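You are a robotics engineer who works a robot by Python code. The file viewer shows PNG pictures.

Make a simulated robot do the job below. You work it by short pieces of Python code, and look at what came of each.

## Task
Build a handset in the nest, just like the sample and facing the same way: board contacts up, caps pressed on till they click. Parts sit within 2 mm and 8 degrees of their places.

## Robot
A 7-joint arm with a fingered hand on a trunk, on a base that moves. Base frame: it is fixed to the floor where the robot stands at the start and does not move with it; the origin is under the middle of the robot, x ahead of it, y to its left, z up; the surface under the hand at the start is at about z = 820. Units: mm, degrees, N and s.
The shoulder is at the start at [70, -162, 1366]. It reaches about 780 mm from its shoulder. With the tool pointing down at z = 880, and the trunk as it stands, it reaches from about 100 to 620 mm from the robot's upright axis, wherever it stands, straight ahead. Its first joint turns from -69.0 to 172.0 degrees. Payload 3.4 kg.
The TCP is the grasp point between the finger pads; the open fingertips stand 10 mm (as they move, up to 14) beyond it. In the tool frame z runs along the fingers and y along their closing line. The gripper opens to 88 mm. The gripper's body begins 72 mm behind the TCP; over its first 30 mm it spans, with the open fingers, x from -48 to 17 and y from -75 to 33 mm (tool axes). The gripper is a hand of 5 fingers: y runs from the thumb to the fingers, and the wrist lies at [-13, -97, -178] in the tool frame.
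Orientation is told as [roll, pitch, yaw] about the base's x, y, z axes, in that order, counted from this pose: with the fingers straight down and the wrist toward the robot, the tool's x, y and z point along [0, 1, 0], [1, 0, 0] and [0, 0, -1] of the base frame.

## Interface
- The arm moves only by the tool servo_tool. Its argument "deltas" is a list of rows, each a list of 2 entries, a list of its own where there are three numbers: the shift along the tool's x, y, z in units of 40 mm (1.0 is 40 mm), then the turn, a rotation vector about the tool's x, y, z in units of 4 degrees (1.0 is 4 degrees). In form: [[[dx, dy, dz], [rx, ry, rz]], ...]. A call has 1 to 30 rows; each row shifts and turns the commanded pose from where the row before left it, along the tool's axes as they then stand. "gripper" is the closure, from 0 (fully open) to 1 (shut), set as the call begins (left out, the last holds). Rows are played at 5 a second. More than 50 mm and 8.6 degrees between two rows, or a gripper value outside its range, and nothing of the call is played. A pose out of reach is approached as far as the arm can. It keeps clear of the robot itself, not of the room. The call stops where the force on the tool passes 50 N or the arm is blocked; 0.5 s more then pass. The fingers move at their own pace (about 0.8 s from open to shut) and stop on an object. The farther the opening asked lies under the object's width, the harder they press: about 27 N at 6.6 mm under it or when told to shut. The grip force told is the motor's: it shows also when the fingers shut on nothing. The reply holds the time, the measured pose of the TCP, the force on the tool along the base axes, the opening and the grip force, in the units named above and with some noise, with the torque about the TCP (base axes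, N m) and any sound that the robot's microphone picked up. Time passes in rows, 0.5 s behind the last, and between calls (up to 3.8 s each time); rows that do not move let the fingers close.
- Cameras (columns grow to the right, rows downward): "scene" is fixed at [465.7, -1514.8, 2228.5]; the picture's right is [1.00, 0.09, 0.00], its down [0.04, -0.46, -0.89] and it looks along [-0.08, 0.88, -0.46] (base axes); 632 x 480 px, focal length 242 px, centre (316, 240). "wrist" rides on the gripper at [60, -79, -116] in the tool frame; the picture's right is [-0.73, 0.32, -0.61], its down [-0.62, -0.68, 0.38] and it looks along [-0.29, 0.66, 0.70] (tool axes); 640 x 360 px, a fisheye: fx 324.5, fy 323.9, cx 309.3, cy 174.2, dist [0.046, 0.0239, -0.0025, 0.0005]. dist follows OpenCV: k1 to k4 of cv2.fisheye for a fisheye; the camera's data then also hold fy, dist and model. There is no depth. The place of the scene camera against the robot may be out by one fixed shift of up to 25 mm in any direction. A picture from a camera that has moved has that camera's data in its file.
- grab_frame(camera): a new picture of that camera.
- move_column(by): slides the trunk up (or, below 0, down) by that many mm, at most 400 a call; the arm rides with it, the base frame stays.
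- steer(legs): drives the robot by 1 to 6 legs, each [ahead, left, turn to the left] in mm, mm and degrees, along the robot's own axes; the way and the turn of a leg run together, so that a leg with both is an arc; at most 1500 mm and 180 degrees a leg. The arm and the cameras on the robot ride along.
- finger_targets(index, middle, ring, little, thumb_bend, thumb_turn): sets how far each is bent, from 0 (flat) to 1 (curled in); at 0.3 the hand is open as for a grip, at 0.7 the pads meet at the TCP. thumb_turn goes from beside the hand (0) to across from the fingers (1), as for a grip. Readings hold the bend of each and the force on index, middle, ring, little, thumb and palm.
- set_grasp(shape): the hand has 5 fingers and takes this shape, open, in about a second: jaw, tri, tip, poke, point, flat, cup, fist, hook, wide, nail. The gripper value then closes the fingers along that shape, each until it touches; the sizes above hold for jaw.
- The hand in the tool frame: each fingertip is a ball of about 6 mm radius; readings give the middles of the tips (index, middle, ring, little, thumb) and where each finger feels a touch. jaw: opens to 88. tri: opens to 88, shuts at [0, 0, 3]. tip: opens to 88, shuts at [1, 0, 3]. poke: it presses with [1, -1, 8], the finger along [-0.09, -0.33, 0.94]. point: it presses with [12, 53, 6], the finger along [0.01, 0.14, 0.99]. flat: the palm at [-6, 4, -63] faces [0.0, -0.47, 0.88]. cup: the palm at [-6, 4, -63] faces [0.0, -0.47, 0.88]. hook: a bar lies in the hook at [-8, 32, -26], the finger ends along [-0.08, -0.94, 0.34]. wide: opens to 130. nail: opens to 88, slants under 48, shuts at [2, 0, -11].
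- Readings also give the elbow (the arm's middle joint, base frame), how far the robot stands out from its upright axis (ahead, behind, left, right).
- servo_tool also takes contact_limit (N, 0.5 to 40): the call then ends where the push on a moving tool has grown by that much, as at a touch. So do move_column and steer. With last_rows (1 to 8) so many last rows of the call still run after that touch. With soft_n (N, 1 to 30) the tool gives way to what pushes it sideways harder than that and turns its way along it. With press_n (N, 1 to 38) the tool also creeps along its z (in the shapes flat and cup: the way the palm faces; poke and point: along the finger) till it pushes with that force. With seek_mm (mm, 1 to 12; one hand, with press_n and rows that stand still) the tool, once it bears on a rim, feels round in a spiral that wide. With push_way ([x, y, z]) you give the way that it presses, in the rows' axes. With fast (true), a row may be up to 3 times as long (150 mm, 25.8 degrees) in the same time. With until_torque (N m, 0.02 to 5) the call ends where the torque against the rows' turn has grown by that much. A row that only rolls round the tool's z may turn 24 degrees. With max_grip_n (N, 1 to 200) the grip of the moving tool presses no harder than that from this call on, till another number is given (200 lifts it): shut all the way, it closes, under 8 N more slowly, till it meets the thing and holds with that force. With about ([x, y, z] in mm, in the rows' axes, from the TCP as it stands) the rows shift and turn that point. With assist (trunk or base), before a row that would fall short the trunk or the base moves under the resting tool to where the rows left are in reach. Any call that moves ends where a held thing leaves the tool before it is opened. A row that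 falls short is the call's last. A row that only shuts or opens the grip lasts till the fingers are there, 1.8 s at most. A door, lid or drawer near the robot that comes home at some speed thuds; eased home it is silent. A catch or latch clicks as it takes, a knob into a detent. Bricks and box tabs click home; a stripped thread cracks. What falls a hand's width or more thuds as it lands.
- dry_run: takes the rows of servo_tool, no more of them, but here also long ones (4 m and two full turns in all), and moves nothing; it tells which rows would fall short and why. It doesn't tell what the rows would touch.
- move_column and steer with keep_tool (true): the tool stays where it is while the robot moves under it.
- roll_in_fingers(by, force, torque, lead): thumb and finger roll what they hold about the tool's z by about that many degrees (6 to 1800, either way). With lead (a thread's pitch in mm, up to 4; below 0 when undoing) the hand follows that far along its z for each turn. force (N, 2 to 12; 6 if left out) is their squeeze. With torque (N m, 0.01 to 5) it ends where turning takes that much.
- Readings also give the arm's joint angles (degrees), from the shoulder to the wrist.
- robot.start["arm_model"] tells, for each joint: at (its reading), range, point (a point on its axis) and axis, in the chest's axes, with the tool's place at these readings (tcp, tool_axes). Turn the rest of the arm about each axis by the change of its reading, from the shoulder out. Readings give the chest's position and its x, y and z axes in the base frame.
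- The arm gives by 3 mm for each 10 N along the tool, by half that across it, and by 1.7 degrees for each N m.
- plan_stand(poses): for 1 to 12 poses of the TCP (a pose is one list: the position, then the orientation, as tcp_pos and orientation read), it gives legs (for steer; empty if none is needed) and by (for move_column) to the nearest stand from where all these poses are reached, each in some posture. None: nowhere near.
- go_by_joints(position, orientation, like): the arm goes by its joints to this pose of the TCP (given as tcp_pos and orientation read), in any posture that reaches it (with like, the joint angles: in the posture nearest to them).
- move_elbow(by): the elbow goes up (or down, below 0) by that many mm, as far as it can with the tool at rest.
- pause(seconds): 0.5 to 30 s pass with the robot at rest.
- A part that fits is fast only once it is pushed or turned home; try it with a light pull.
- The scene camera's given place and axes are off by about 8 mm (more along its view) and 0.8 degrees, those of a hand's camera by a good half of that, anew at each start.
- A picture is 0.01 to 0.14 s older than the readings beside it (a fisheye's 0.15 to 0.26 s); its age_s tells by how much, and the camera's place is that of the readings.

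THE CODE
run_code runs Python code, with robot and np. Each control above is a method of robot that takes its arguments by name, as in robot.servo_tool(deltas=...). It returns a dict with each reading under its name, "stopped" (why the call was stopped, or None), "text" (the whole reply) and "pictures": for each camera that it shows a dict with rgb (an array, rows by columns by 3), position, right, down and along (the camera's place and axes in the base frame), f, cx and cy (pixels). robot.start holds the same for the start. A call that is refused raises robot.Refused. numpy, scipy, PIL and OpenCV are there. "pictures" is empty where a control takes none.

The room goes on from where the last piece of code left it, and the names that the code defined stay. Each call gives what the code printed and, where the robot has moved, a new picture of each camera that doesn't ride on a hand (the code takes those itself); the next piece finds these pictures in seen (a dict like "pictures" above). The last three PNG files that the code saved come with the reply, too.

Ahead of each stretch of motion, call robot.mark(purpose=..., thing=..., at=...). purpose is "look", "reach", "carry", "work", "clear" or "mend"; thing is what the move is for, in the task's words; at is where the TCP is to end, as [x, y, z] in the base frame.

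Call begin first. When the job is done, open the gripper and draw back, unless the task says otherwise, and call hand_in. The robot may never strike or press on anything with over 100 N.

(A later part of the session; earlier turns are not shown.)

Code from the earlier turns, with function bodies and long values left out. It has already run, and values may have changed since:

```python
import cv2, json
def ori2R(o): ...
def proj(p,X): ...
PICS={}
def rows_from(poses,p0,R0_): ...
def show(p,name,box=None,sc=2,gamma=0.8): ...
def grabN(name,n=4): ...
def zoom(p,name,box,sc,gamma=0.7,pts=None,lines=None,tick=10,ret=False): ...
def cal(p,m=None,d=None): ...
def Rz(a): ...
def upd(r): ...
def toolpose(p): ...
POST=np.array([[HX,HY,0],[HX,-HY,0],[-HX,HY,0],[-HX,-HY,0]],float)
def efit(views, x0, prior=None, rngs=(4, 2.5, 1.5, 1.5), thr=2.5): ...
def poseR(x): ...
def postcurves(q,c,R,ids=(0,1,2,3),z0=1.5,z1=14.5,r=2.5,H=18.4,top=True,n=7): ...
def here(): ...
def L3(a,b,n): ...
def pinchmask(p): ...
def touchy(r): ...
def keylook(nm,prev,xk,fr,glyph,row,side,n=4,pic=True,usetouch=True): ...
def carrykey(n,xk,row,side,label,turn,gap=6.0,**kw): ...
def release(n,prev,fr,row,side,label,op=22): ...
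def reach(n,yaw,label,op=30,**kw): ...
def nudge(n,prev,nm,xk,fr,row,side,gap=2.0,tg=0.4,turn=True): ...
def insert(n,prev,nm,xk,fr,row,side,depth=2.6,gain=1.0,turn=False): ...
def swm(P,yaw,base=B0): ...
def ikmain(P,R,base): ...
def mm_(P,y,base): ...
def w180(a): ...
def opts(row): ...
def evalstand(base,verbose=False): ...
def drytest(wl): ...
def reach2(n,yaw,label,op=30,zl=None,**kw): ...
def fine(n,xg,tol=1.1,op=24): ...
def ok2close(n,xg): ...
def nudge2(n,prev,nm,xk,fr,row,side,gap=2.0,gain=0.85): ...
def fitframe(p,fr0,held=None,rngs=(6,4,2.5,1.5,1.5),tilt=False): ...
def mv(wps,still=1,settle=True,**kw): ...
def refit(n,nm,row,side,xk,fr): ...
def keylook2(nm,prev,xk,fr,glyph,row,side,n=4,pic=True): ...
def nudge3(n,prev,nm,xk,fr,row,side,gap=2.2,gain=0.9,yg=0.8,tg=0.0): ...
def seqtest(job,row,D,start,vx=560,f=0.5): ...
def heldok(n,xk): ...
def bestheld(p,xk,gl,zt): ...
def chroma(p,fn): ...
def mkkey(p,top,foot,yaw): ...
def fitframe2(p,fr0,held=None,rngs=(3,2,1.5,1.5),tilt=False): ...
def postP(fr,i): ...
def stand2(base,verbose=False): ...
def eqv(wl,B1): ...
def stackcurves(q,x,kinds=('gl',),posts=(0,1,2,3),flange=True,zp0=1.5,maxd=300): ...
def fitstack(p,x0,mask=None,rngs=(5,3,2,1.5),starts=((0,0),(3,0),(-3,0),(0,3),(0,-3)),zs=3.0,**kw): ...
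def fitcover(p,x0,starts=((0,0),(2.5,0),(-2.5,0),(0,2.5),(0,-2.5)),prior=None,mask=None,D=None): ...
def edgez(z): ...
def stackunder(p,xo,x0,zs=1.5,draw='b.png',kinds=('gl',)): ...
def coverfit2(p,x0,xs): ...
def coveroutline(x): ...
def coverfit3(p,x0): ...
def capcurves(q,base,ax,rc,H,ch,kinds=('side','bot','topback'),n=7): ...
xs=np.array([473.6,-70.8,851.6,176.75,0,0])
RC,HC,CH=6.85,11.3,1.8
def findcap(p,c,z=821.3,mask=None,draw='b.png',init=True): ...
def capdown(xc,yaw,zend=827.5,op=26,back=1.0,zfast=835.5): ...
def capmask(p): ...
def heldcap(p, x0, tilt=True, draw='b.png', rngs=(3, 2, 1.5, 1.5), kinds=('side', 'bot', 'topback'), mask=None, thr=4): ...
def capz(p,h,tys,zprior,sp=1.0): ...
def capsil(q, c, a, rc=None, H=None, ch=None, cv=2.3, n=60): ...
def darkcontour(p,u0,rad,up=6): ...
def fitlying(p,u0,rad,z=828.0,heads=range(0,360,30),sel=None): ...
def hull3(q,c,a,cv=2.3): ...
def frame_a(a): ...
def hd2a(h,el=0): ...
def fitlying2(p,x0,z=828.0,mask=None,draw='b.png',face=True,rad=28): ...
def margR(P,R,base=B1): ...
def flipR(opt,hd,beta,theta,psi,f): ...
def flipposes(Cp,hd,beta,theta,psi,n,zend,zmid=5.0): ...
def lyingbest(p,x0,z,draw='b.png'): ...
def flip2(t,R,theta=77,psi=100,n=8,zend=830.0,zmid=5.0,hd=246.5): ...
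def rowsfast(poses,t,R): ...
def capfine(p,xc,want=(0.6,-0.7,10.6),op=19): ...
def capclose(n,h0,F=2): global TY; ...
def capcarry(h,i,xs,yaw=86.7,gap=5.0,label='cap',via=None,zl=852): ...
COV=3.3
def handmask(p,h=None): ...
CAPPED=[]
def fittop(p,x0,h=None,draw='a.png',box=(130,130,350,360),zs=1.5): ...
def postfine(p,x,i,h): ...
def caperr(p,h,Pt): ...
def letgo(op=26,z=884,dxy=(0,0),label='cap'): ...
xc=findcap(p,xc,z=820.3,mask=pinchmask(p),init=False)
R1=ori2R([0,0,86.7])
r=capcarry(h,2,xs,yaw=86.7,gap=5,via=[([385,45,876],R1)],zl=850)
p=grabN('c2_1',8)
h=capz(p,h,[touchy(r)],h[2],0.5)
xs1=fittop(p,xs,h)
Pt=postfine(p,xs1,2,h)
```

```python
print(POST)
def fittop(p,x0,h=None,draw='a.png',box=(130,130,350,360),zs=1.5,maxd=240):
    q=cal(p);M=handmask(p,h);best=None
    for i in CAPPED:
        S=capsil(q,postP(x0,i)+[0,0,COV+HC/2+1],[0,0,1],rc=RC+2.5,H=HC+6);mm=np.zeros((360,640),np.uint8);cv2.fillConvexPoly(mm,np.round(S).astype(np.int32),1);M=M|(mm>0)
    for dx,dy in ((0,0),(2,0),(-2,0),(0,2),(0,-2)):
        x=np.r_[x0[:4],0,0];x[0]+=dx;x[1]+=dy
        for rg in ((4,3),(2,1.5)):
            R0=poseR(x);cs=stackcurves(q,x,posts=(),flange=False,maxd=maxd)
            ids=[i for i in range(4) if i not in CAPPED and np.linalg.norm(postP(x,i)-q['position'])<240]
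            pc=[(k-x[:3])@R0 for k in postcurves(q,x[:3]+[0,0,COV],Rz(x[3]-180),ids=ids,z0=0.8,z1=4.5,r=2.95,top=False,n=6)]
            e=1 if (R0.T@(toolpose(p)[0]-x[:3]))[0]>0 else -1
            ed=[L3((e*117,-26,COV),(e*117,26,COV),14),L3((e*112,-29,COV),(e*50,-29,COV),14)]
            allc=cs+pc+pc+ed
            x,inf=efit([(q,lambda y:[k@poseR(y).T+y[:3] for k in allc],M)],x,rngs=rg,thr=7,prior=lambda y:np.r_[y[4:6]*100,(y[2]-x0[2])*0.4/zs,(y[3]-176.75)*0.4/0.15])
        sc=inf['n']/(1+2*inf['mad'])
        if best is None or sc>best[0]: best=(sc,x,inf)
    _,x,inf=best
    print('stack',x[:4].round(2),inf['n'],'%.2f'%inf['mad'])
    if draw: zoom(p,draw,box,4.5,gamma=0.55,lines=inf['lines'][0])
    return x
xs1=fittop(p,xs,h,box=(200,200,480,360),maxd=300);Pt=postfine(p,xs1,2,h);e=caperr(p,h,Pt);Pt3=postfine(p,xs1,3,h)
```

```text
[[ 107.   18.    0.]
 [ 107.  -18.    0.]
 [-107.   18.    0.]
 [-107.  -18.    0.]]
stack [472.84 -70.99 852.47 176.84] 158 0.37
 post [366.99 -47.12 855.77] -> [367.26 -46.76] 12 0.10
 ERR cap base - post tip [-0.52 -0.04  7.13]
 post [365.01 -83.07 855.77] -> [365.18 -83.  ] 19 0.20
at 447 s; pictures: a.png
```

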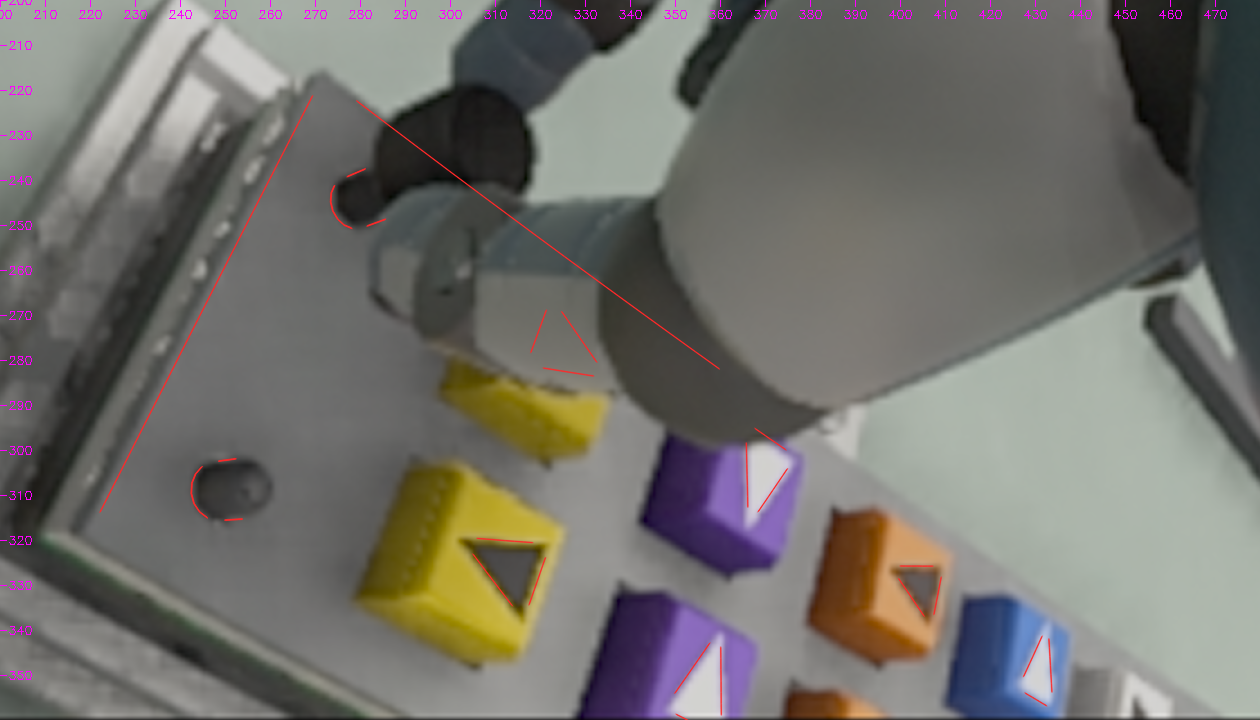

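```python
def lower(dxy,dz,step=1.0,cl=2.5):
    t,R=here();n=max(2,int(np.ceil(dz/step)))
    poses=[(t+[dxy[0]*min(1,(k+1)/2),dxy[1]*min(1,(k+1)/2),-dz*(k+1)/n],R) for k in range(n)]
    r=upd(robot.servo_tool(deltas=rows_from(poses,t,R),contact_limit=cl));st=r['stopped']
    snd=[l for l in r['text'].split('\n') if 'sound' in l or 'heard' in l or 'click' in l]
    if snd: print(snd)
    r=upd(robot.pause(seconds=0.5));r['stopped']=st
    print(r['fingertips'][0],r['fingertips'][4],r.get('touch'),r['finger forces'],r['mean force']);return r
r=lower((0.4,-0.1),4.8,step=1.7)
p=grabN('c2_2',8)
h=heldcap(p,h);h=capz(p,h,[touchy(r)],h[2],0.3)
xs1=fittop(p,xs1,h,box=(200,200,480,360),maxd=300);Pt=postfine(p,xs1,2,h);e=caperr(p,h,Pt);Pt3=postfine(p,xs1,3,h)
```

```text
t 448.1 stop None tcp [369.6, -44.3, 874.8] ori [-0.4, 0.1, 86.4] F [0.2, -0.1, 0.7] T [-0.01, -0.02, 0.01] open 11.6 gf 2.0
t 448.6 stop None tcp [369.5, -44.5, 874.8] ori [-0.4, 0.1, 86.4] F [0.3, 0.8, 1.0] T [0.03, -0.01, -0.01] open 11.6 gf 2.0
[0.9, 9.7, 2.7] [0.2, -14.8, 1.3] [[1.5, 5.8, 3.2], None, None, None, [0.0, -8.6, 2.3]] [2.2, 0.0, 0.0, 0.0, 2.3, 0.0] [0.3, 0.05, -0.09]
held [ 0.98 -2.24 10.21 -0.29  0.54] 20 0.11 [(7, -0.03), (0, None), (6, -0.04), (7, -0.07)]
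  z by touch 11.22 prior 10.21 -> 10.34 [ 0.92 -2.16 10.34 -0.29  0.54]
stack [473.92 -70.9  851.71 176.68] 133 0.34
 post [368.14 -46.73 855.01] -> [368.21 -46.57] 7 0.04
 ERR cap base - post tip [ 0.32 -0.05  2.05]
 post [366.06 -82.67 855.01] -> [366.07 -82.63] 19 0.27
at 449 s; pictures: scene, b.png, a.png
```

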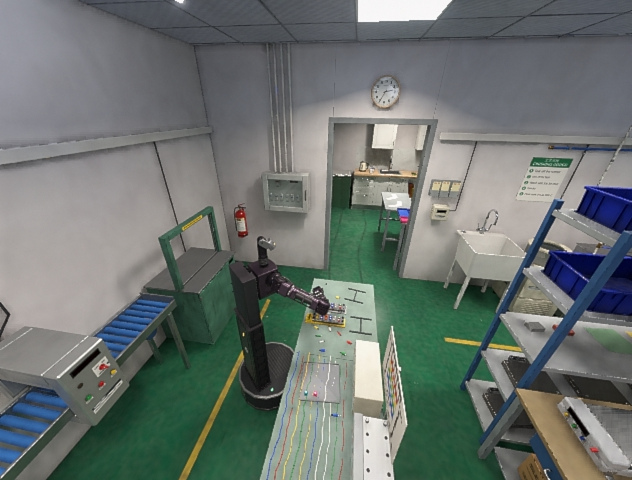

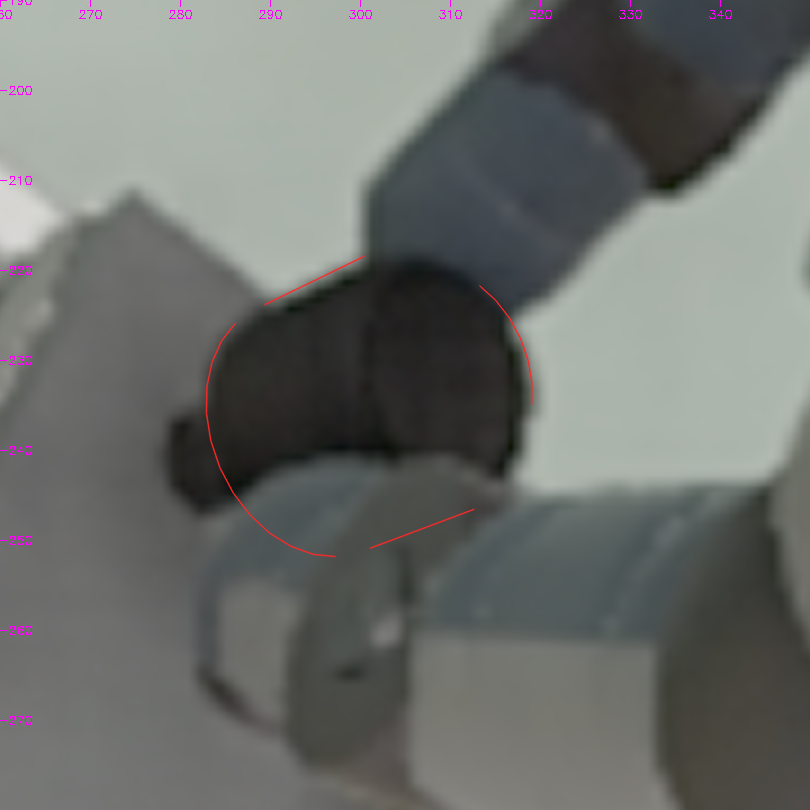

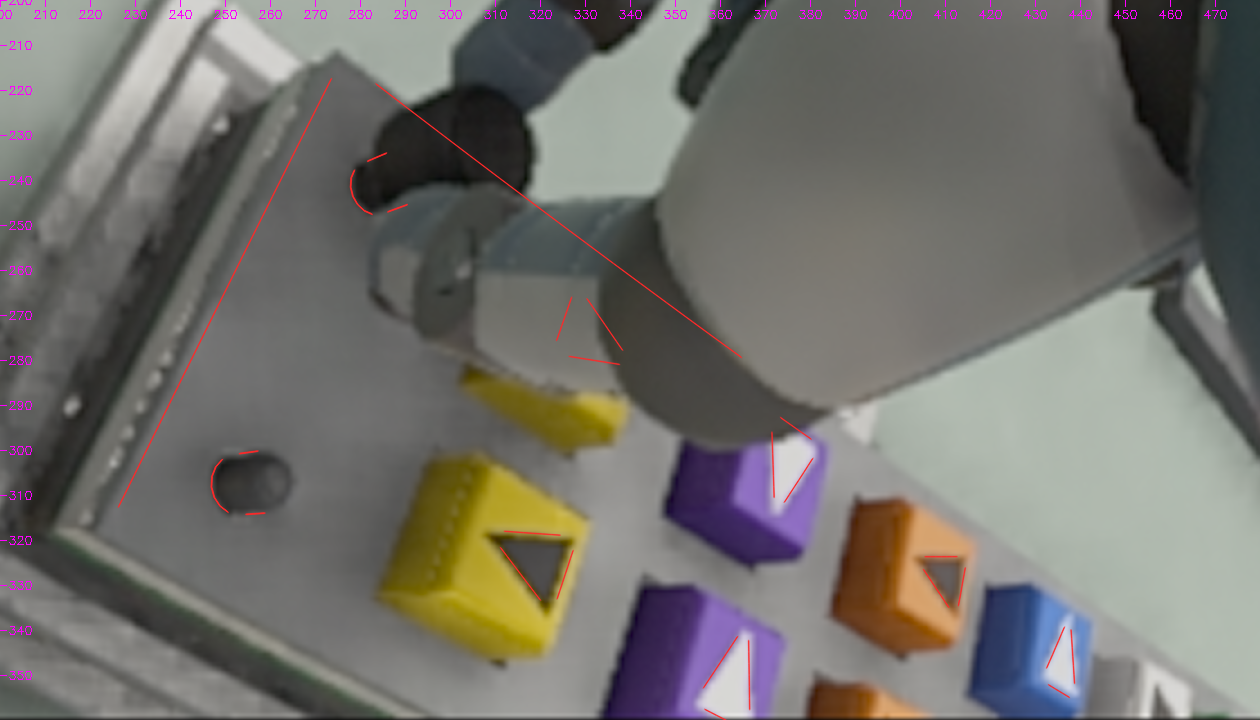

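```python
r=lower((-0.25,0.0),8.4,step=0.95)
p=grabN('c2_3',8)
h3=heldcap(p,h);xs3=fittop(p,xs1,h3,box=(200,200,480,360),maxd=300);t,R=toolpose(p);print('cap base rel post@cover',(t+R@h3[:3]-postP(xs3,2)-[0,0,COV]).round(2))
```

```text
t 450.7 stop None tcp [368.3, -45.6, 867.3] ori [-0.5, 0.0, 86.4] F [-0.9, 0.1, 1.5] T [-0.01, 0.04, 0.0] open 11.6 gf 2.0
t 451.2 stop None tcp [368.3, -45.7, 867.1] ori [-0.4, 0.1, 86.4] F [0.1, -0.6, 2.9] T [-0.01, 0.0, 0.02] open 11.6 gf 2.1
[0.9, 9.7, 2.7] [0.2, -14.8, 1.3] [[0.8, 4.8, 3.1], None, None, None, [-0.6, -9.4, 2.2]] [2.4, 0.0, 0.1, 0.1, 2.3, 0.0] [0.07, -0.06, 1.49]
held [ 0.32 -1.26 10.34 -0.2   0.79] 20 0.22 [(5, -0.04), (0, None), (8, -0.32), (7, -0.33)]
stack [472.85 -72.38 852.19 176.79] 120 0.38
cap base rel post@cover [0.95 1.46 1.27]
at 451 s; pictures: scene, b.png, a.png
```

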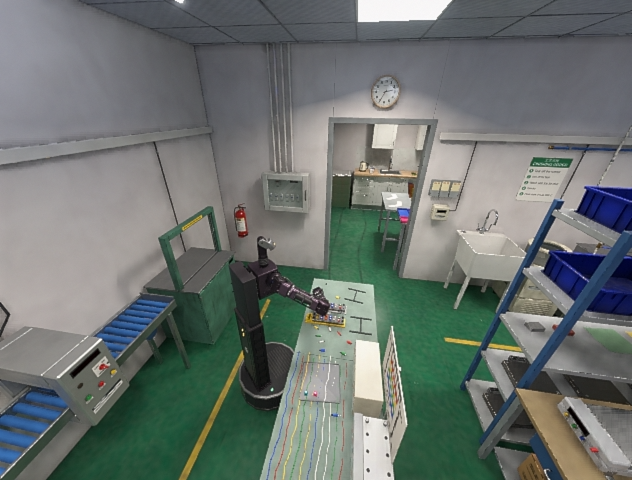

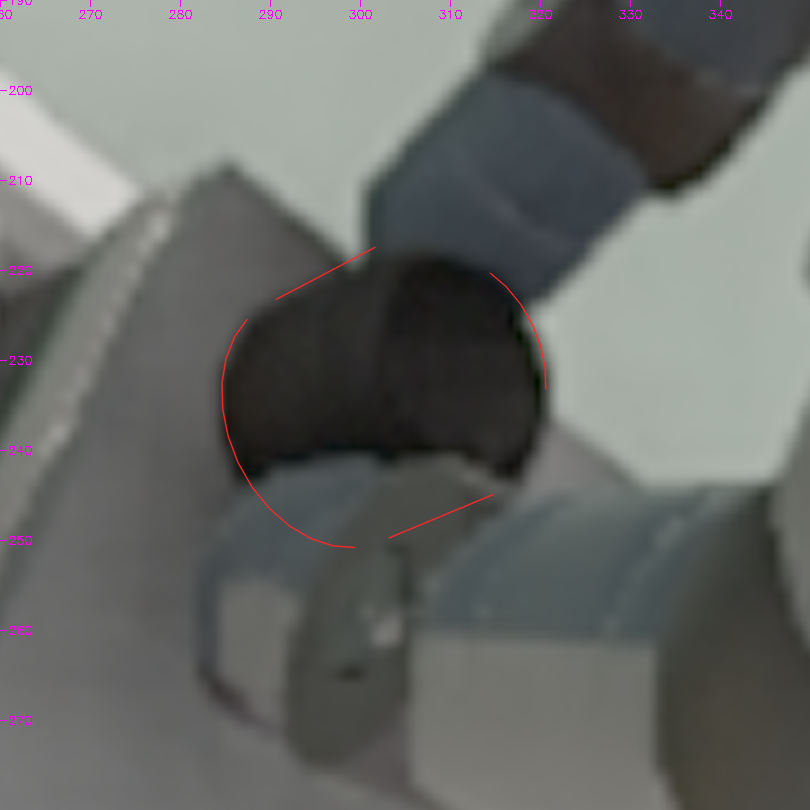

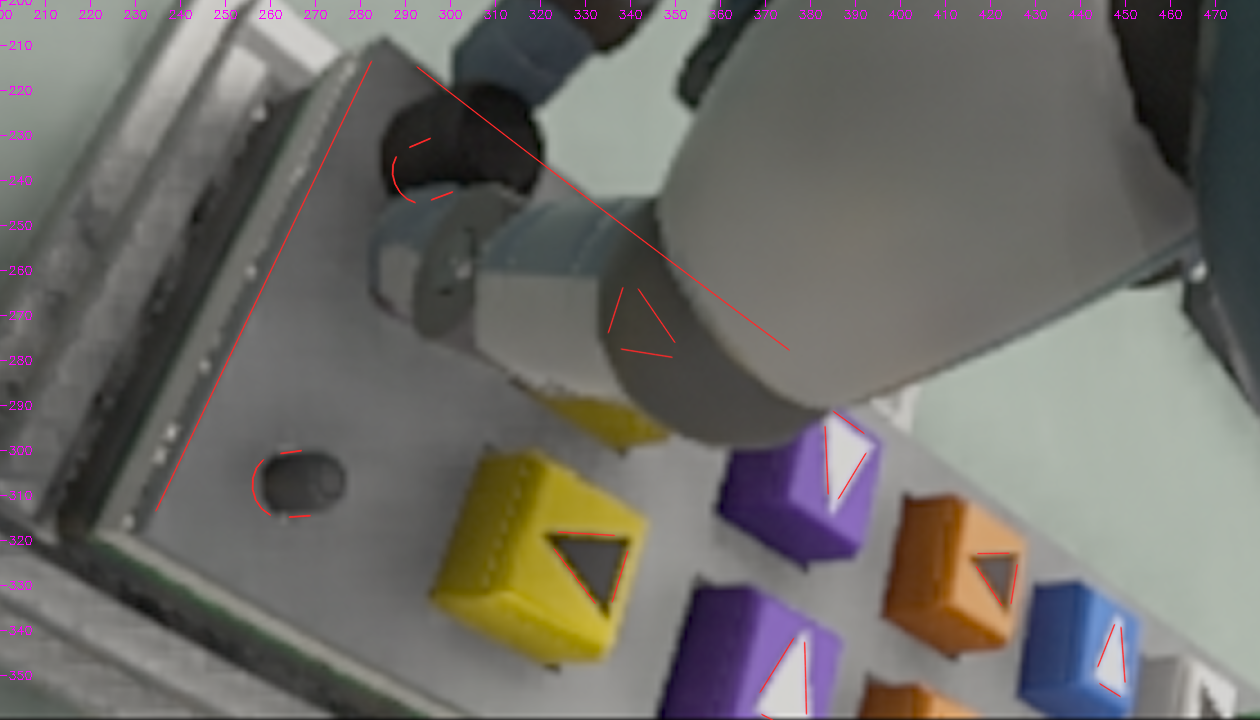

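```python
CAPPED.append(2)
r=letgo(z=885)
p1=grabN('c2_r',3)
R1=ori2R([0,0,86.7])
robot.mark(purpose='reach',thing='cap',at=[423.5,230.7,830.0])
r=mv([([374,-15,891],R1),([418,200,878],R1),([422.5,230.3,857],R1)],v=38,acc=12,blend=25,still=0)
p=grabN('c3_a',6)
xc=findcap(p,[423.5,230.7],z=820.3)
show(p1,'a.png',box=(160,130,400,360),sc=4,gamma=0.6)
show(p,'c.png',sc=1.6,gamma=0.7)
```

```text
t 453.3 stop None tcp [367.8, -43.8, 884.2] ori [-0.4, 0.1, 86.4] F [-0.2, -0.6, -0.2] T [0.01, 0.02, 0.01] open 25.3 gf 0.2
t 456.0 stop None tcp [422.4, 228.5, 855.8] ori [0.2, 0.2, 87.1] F [-0.2, -0.2, -0.2] T [0.0, 0.0, -0.01] open 25.3 gf 0.0
   q [68.2, 4.4, -84.4, 35.7, 84.6, -38.8, -17.0]
t 456.5 stop None tcp [422.7, 228.3, 855.8] ori [0.1, 0.2, 87.1] F [0.4, 0.4, -0.7] T [0.02, -0.03, -0.02] open 25.3 gf 0.1
cap [424.13 232.54] 34 0.37 in tool [-1.35  4.41 35.48]
at 457 s; pictures: scene, b.png, a.png, c.png
```

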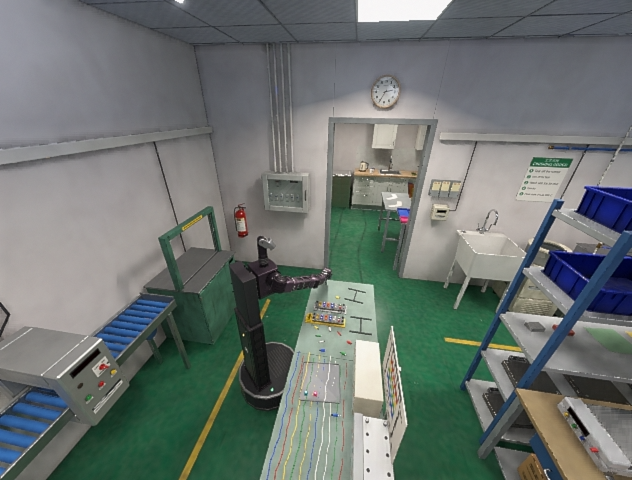

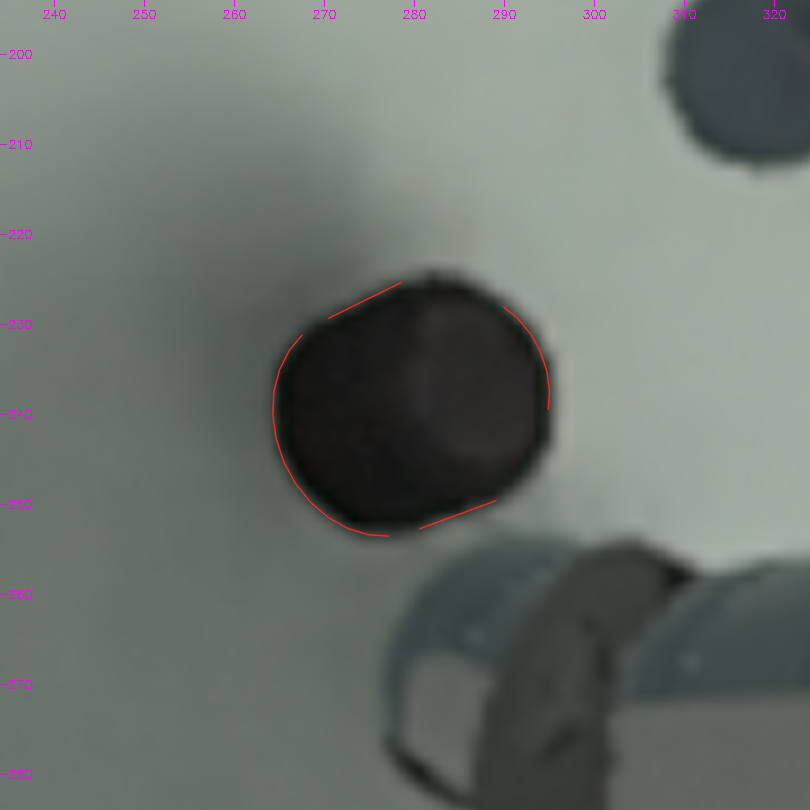

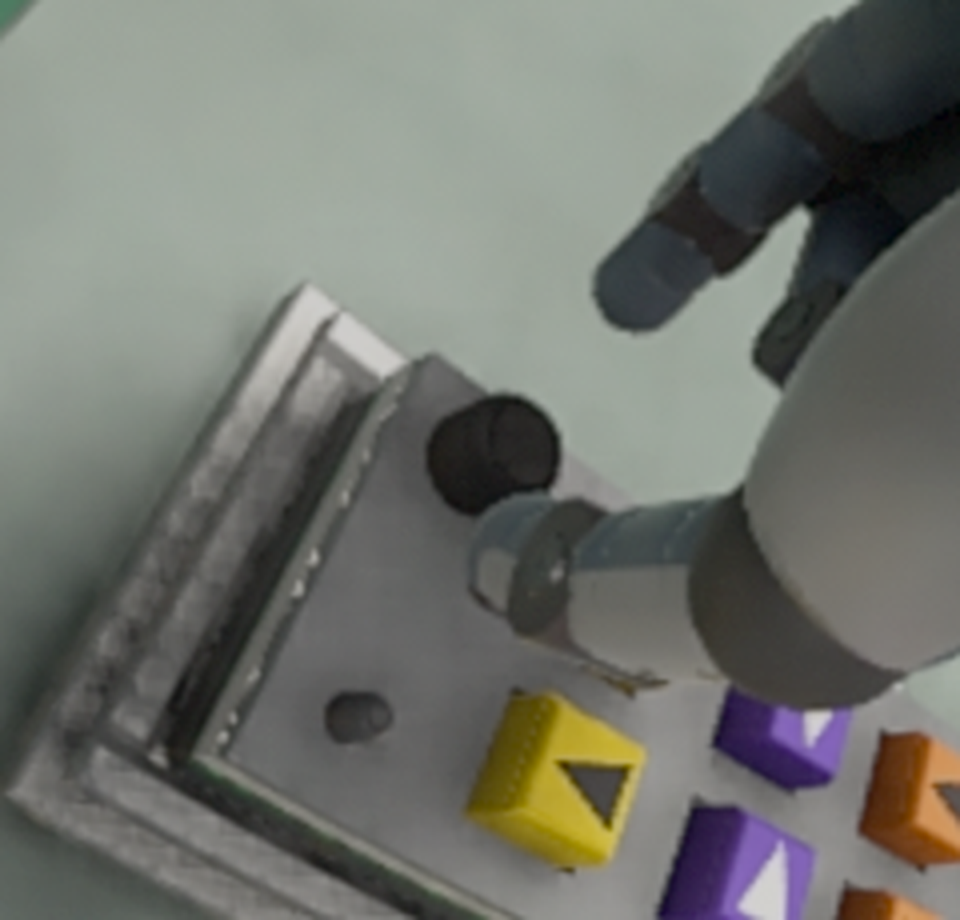

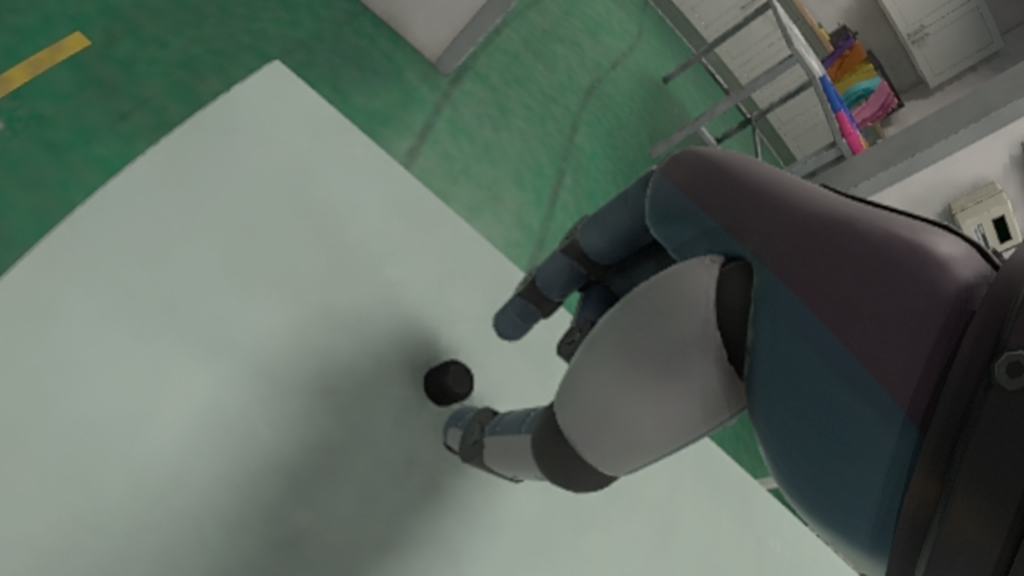

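```python
r=capdown(xc,86.7)
print(r['joint angles'])
p=grabN('c3_g',8)
xc=findcap(p,xc,z=820.3,mask=pinchmask(p),init=False)
```

```text
t 461.2 stop None tcp [423.5, 233.6, 830.3] ori [0.1, -0.1, 86.7] F [-0.2, -0.1, 0.0] T [0.03, 0.0, 0.02] open 25.6 gf 0.1
15 time: 461.2
tcp_pos: [423.5, 233.6, 830.3]
orientation: [0.1, -0.1, 86.7]
force: [-0.2, -0.1, 0.0]
ft_torque: [0.03, 0.0, 0.02]
opening: 25.6
gripper_force: 0.1
shape: tip
bend: [0.57, 0.93, 0.95, 0.96, 0.58, 1.0]
finger forces: [0.0, 0.1, 0.0, 0.0, 0.0, 0.0]
fingertips: [[0.3, 18.9, 3.3], [-7.1, -2
t 461.7 stop None tcp [423.6, 233.6, 830.4] ori [0.1, -0.1, 86.7] F [-0.2, -0.7, 0.1] T [0.03, -0.03, -0.02] open 25.5 gf 0.1
None [0.4, 20.3, 4.0] [0.3, -20.5, 2.1] [0.25, -0.05, -0.13]
[69.2, -6.3, -106.0, 12.6, 123.2, -34.5, -39.2]
cap [423.36 231.9 ] 31 0.24 in tool [ 0.11 -1.73 10.1 ]
at 462 s; pictures: scene, b.png
```

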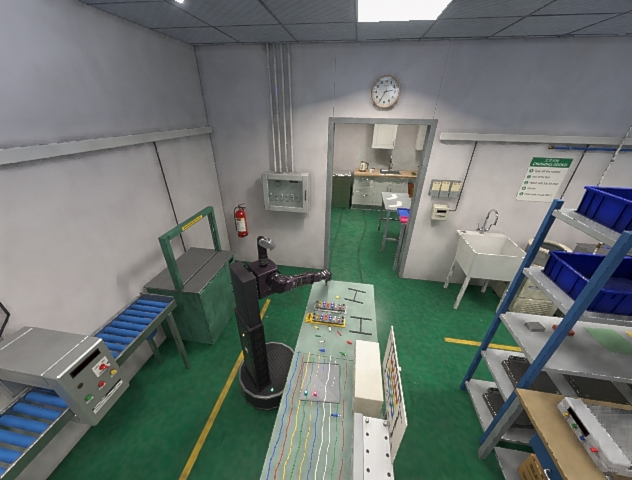

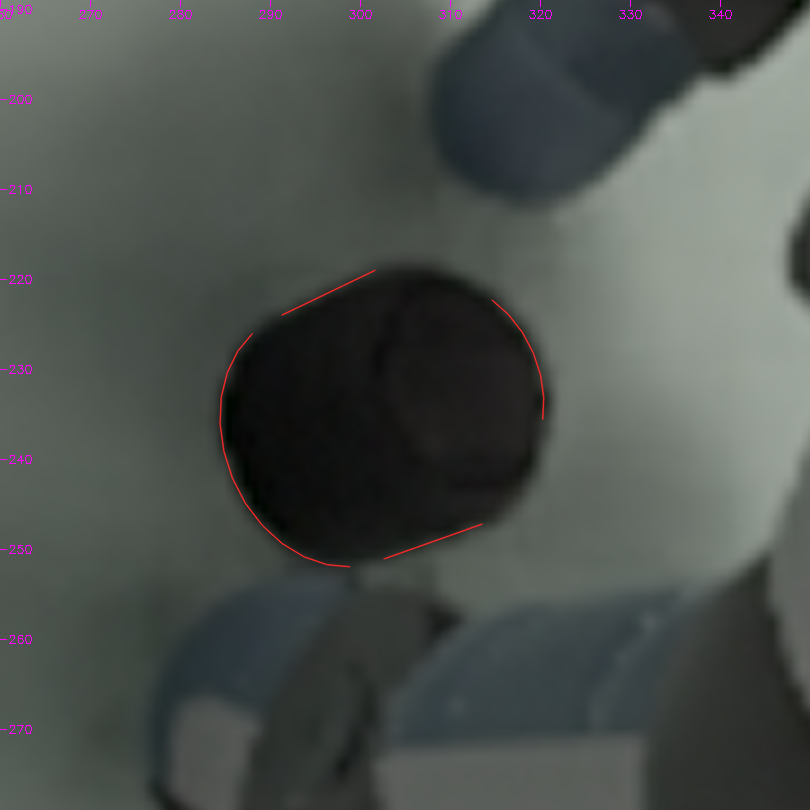

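```python
h=capclose('c3',np.array([0.11,-1.73,10.1]))
```

```text
t 463.3 stop None tcp [423.6, 233.5, 830.4] ori [0.1, -0.1, 86.7] F [-0.4, 0.8, 0.6] T [-0.02, -0.01, 0.02] open 10.2 gf 1.9
[1.4, 10.4, 4.2] [0.2, -13.1, 1.4] [[0.5, 5.8, 3.5], None, None, None, [0.0, -9.0, 2.2]] [2.3, 0.0, 0.1, 0.0, 2.4, 0.0]
held [ 0.25 -2.08 10.1  -0.24  0.41] 21 0.13 [(7, -0.05), (0, None), (7, -0.15), (7, -0.34)]
  z by touch 10.71 prior 10.10 -> 10.48 [ 0.07 -1.84 10.48 -0.24  0.41]
at 463 s; pictures: scene, b.png
```

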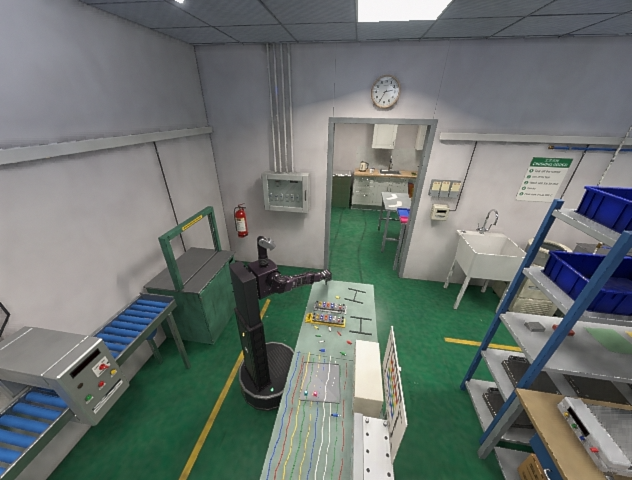

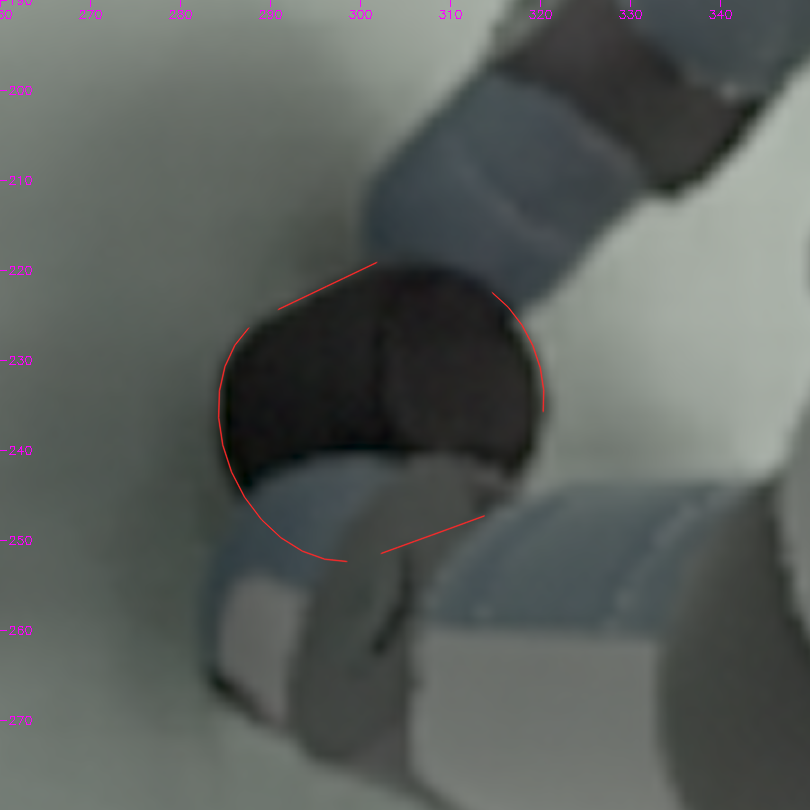

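```python
R1=ori2R([0,0,86.7])
r=capcarry(h,3,xs,yaw=86.7,gap=4,via=[([412,180,860],R1),([378,5,890],R1)],zl=846)
print(r['fingertips'][0],r['fingertips'][4],r.get('touch'),r['finger forces'])
p=grabN('c3_1',8)
h=heldcap(p,h);h=capz(p,h,[touchy(r)],h[2],0.5)
xs1=fittop(p,xs,h,box=(200,140,480,360),maxd=300);Pt=postfine(p,xs1,3,h);e=caperr(p,h,Pt)
show(p,'c.png',sc=1.6,gamma=0.7)
```

```text
t 466.6 stop None tcp [366.5, -81.4, 877.2] ori [-0.1, -0.1, 86.7] F [0.3, 0.9, -0.5] T [-0.01, 0.0, -0.02] open 8.2 gf 1.8
   q [80.1, 64.7, -118.5, 124.9, 33.6, -32.0, 45.7]
t 467.1 stop None tcp [366.4, -81.3, 877.3] ori [-0.2, -0.1, 86.7] F [1.2, 0.2, 0.7] T [0.05, 0.03, 0.01] open 8.2 gf 2.1
[1.4, 10.4, 4.2] [1.1, -14.5, 2.7] [[0.7, 6.7, 3.7], None, None, None, [0.9, -9.3, 2.6]] [2.1, 0.0, 0.0, 0.0, 2.0, 0.0]
held [ 0.54 -2.24 10.48 -0.41  0.38] 20 0.08 [(7, 0.02), (0, None), (6, -0.0), (7, -0.03)]
  z by touch 11.84 prior 10.48 -> 10.87 [ 0.35 -1.99 10.87 -0.41  0.38]
stack [472.95 -71.49 851.83 176.5 ] 74 0.23
 post [365.05 -82.92 855.13] -> [365.85 -83.14] 5 0.17
 ERR cap base - post tip [ 0.12 -0.09  3.89]
at 467 s; pictures: scene, b.png, a.png, c.png
```

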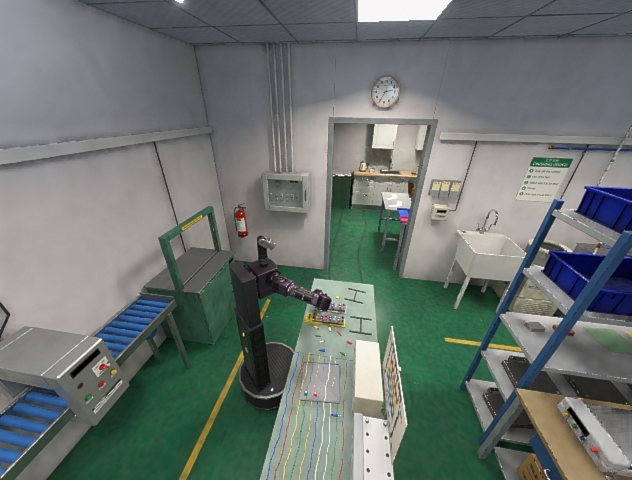

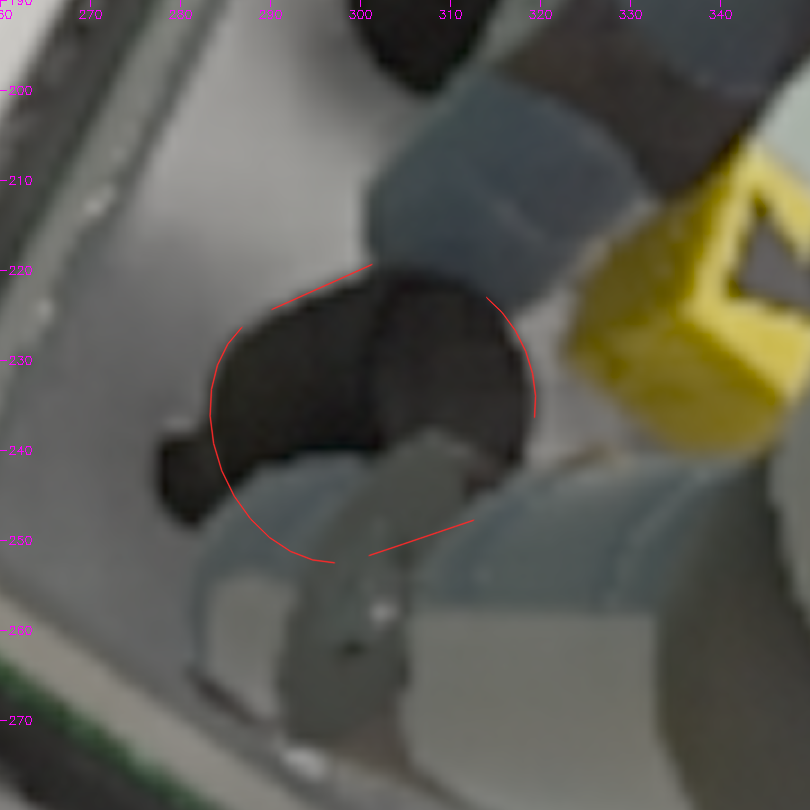

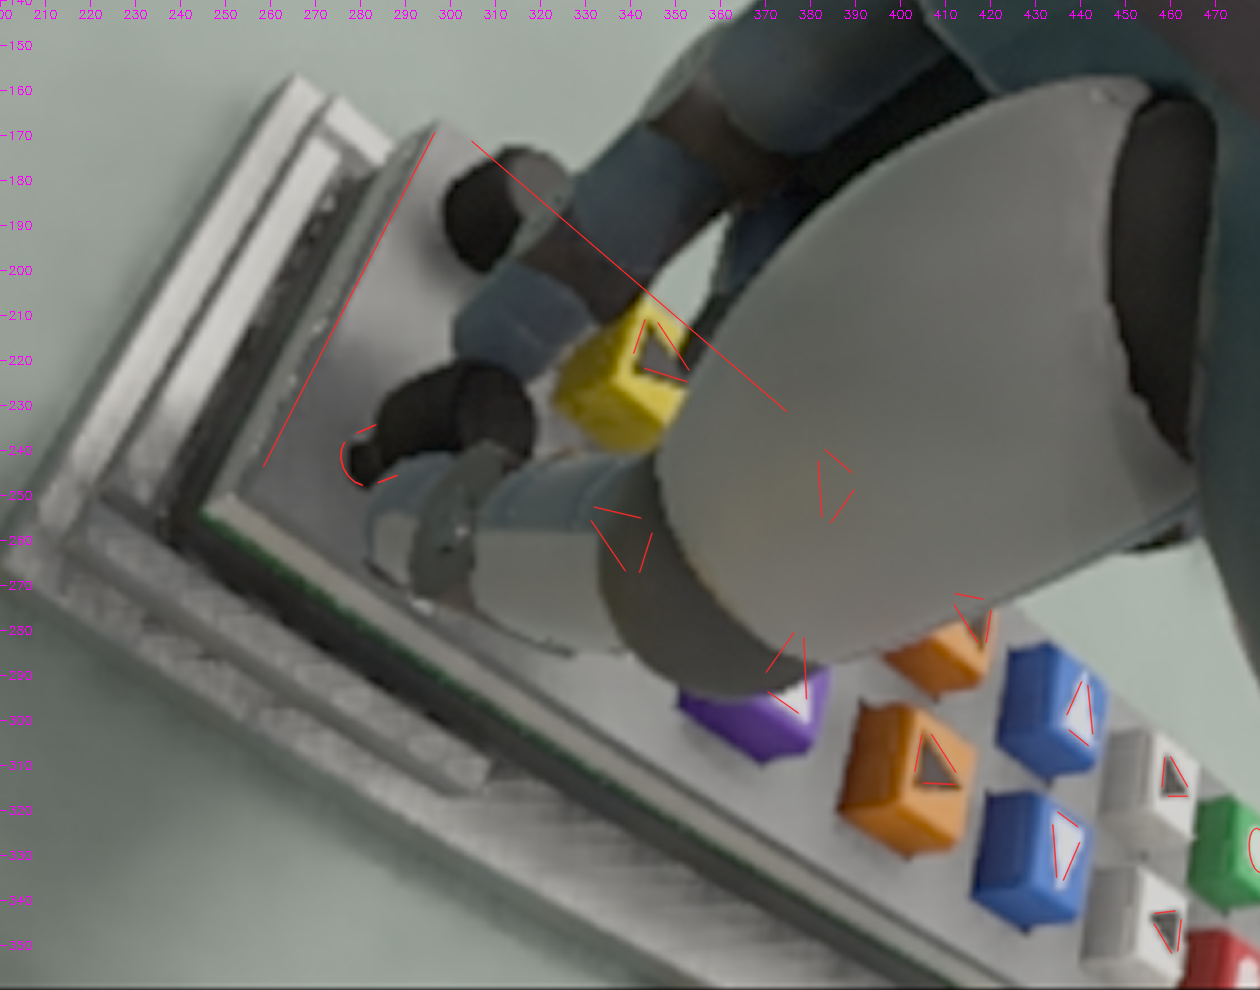

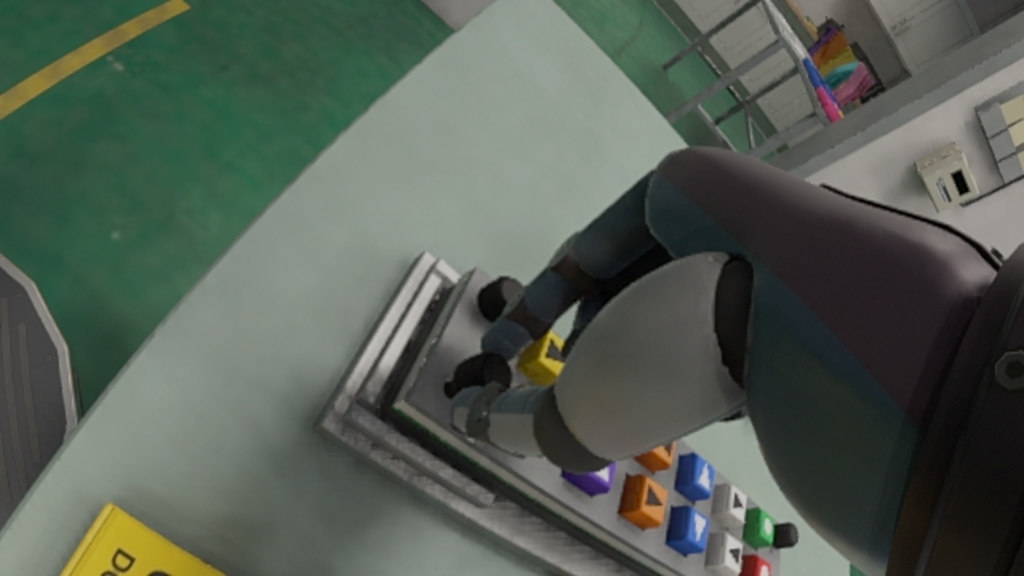

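```python
r=lower((0.0,0.0),10.2,step=1.0)
p=grabN('c3_2',8)
h3=heldcap(p,h);xs3=fittop(p,xs1,h3,box=(200,140,480,360),maxd=300);t,R=toolpose(p);print('cap base rel post@cover',(t+R@h3[:3]-postP(xs3,3)-[0,0,COV]).round(2))
```

```text
t 469.7 stop None tcp [364.4, -81.3, 869.2] ori [-0.2, -0.1, 86.7] F [-0.1, 1.1, 0.8] T [0.0, 0.02, -0.01] open 8.3 gf 2.0
t 470.2 stop None tcp [364.3, -81.5, 869.1] ori [-0.2, -0.1, 86.7] F [0.1, 1.2, 1.5] T [0.03, -0.03, -0.01] open 8.2 gf 2.4
[1.1, 8.9, 4.5] [0.2, -14.3, 3.0] [[1.1, 4.6, 2.5], None, None, None, [1.1, -9.0, 2.3]] [2.2, 0.1, 0.1, 0.0, 2.0, 0.1] [0.23, 0.15, 1.22]
held [ 0.06 -1.73 10.87 -0.49  0.47] 21 0.12 [(7, 0.03), (0, None), (7, -0.16), (7, -0.13)]
stack [471.85 -72.51 852.96 176.73] 46 0.13
cap base rel post@cover [0.18 1.17 1.96]
at 470 s; pictures: scene, b.png, a.png
```

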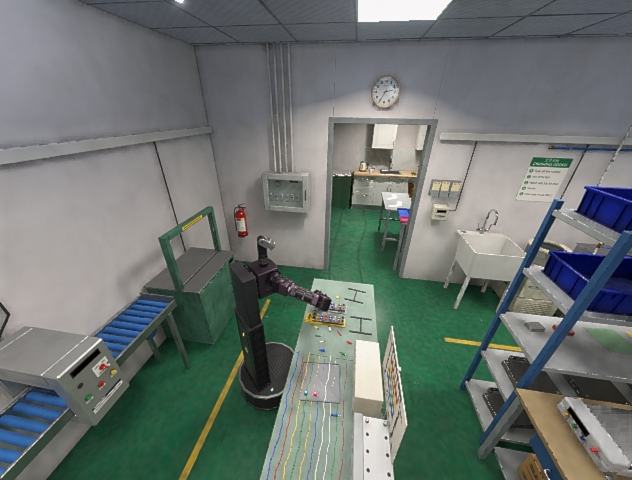

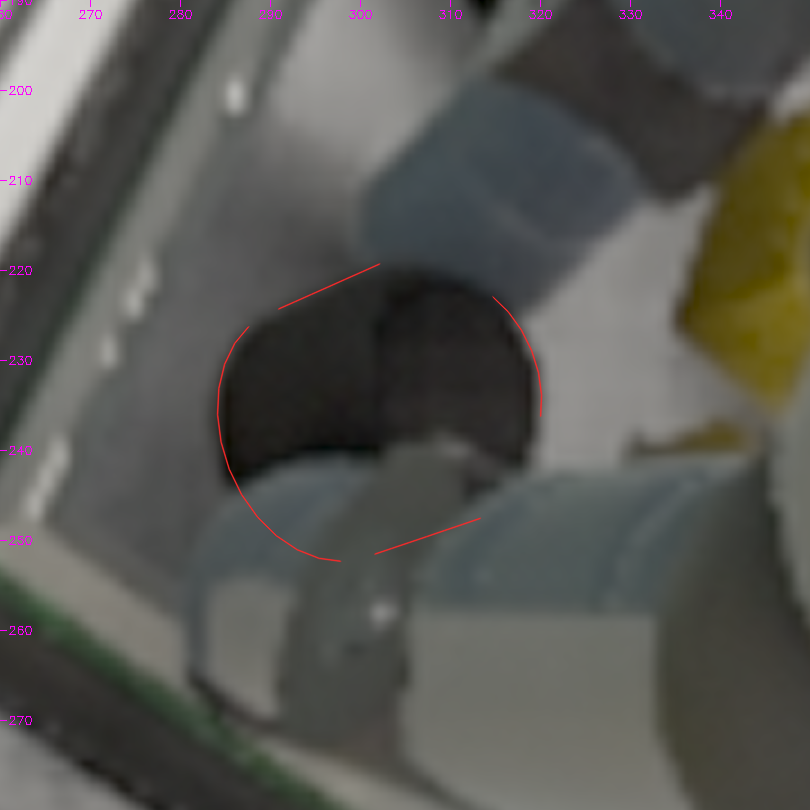

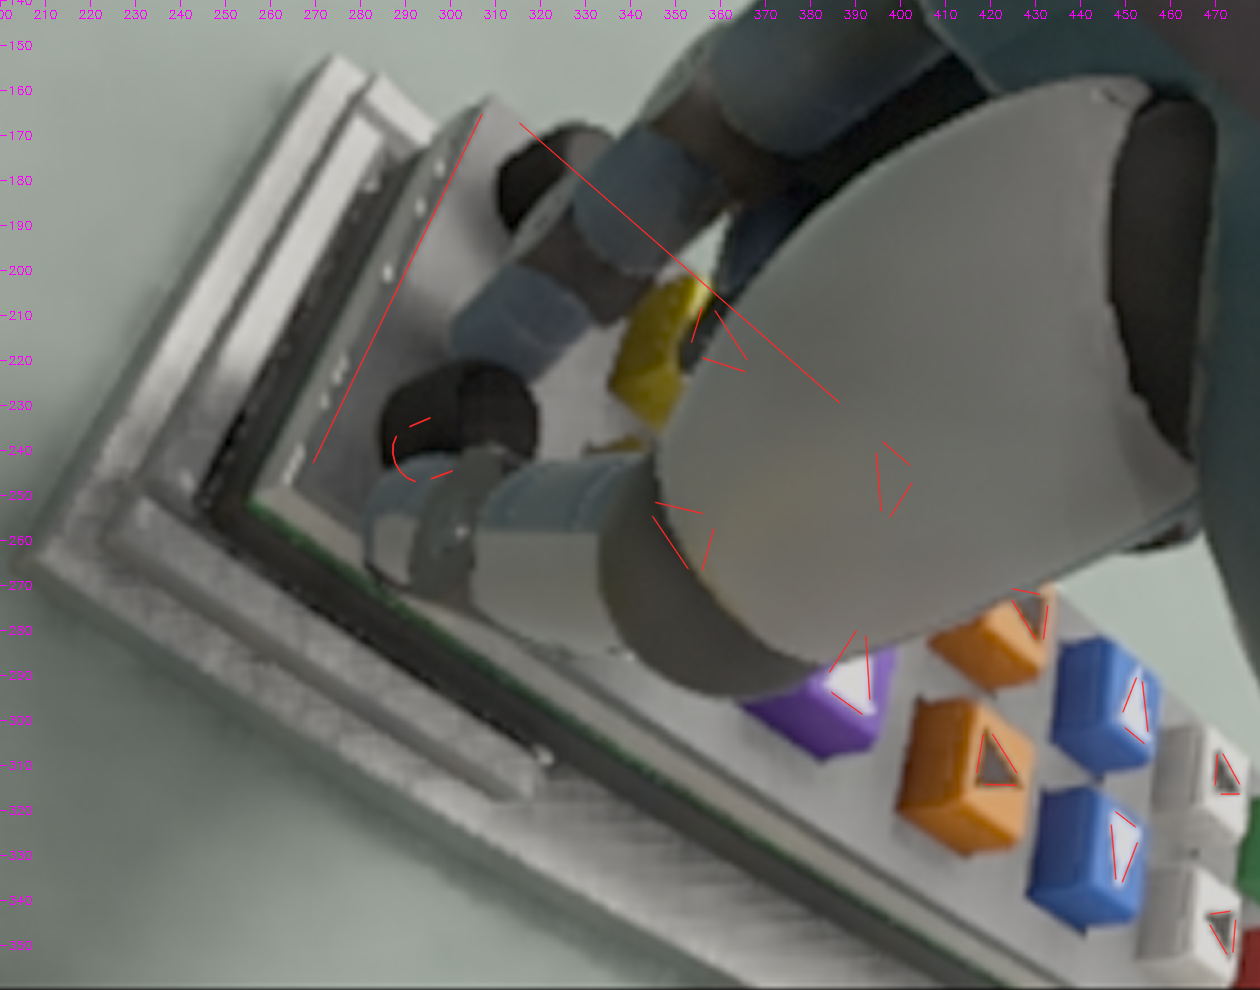

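```python
P=np.array([754,-370.3,825]);L=[]
for k,p_ in PICS.items():
    try:
        q=cal(p_);d=P-q['position'];u=proj(q,P)
        if d@q['along']>0 and 10<u[0]<630 and 10<u[1]<350: L.append((np.linalg.norm(d).round(),k,u.round(),q['position'].round()))
    except Exception as ex: pass
L.sort(key=lambda a:a[0])
for l in L[:14]: print(l)
t,R=here()
for yw in (-5,15,30,45,60):
    print(yw,drytest([([t[0],t[1],895],86.7),([560,-190,915],(86.7+yw)/2),([730,-352,890],yw),([754,-370.3,857],yw),([754,-370.3,828],yw),([754,-370.3,855],yw),([640,-200,890],(86.7+yw)/2),([579,-95,889],86.7),([579,-95,866],86.7)]))
    try: print('   ',margR(np.array([754,-370.3,828]),ori2R([0,0,yw])))
    except Exception as ex: print(ex)
```

```text
(np.float64(252.0), 'u3', array([457., 331.]), array([ 682., -160.,  944.]))
(np.float64(252.0), 'u4', array([457., 331.]), array([ 682., -160.,  944.]))
(np.float64(253.0), 'u2', array([457., 330.]), array([ 681., -159.,  944.]))
(np.float64(269.0), 'u1', array([426., 332.]), array([ 679., -158.,  973.]))
(np.float64(296.0), 'f2', array([463., 232.]), array([ 592., -153.,  945.]))
(np.float64(296.0), 'f3', array([463., 232.]), array([ 592., -153.,  944.]))
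(np.float64(313.0), 'f1', array([434., 247.]), array([ 594., -150.,  978.]))
(np.float64(465.0), 'v1', array([429., 210.]), array([ 475.,  -70., 1045.]))
(np.float64(467.0), 'v0', array([431., 210.]), array([ 475.,  -67., 1043.]))
(np.float64(469.0), 'k6', array([475., 219.]), array([474., -23., 970.]))
(np.float64(469.0), 'k7', array([475., 219.]), array([474., -23., 971.]))
(np.float64(470.0), 'k5', array([477., 221.]), array([472., -25., 975.]))
(np.float64(475.0), 'k4', array([474., 223.]), array([ 478.,  -26., 1000.]))
(np.float64(486.0), 'g_1', array([491., 223.]), array([481.,   0., 981.]))
-5 ('every row is in reach', 13)
    23.149391041425332
15 ('would fall short: row 5 (row 5: the arm is stretched; short by 10.0 mm and 0.0 degrees; another posture of the arm reaches the last pose; with assist ', 9)
    -99
30 ('would fall short: row 4, 5, 6 (row 4: the arm is stretched; short by 12.0 mm and 0.0 degrees; another posture of the arm reaches the last pose; with a', 9)
    -99
45 ('would fall short: row 4, 5, 6, 7 (row 4: the arm is stretched; short by 39.0 mm and 0.0 degrees; another posture of the arm reaches the last pose; wit', 9)
    -99
60 ('would fall short: row 3, 4, 5, 6, 7 (row 3: the arm is stretched; short by 25.0 mm and 1.0 degrees; another posture of the arm reaches the last pose; ', 9)
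    -99
at 470 s; pictures: scene
```

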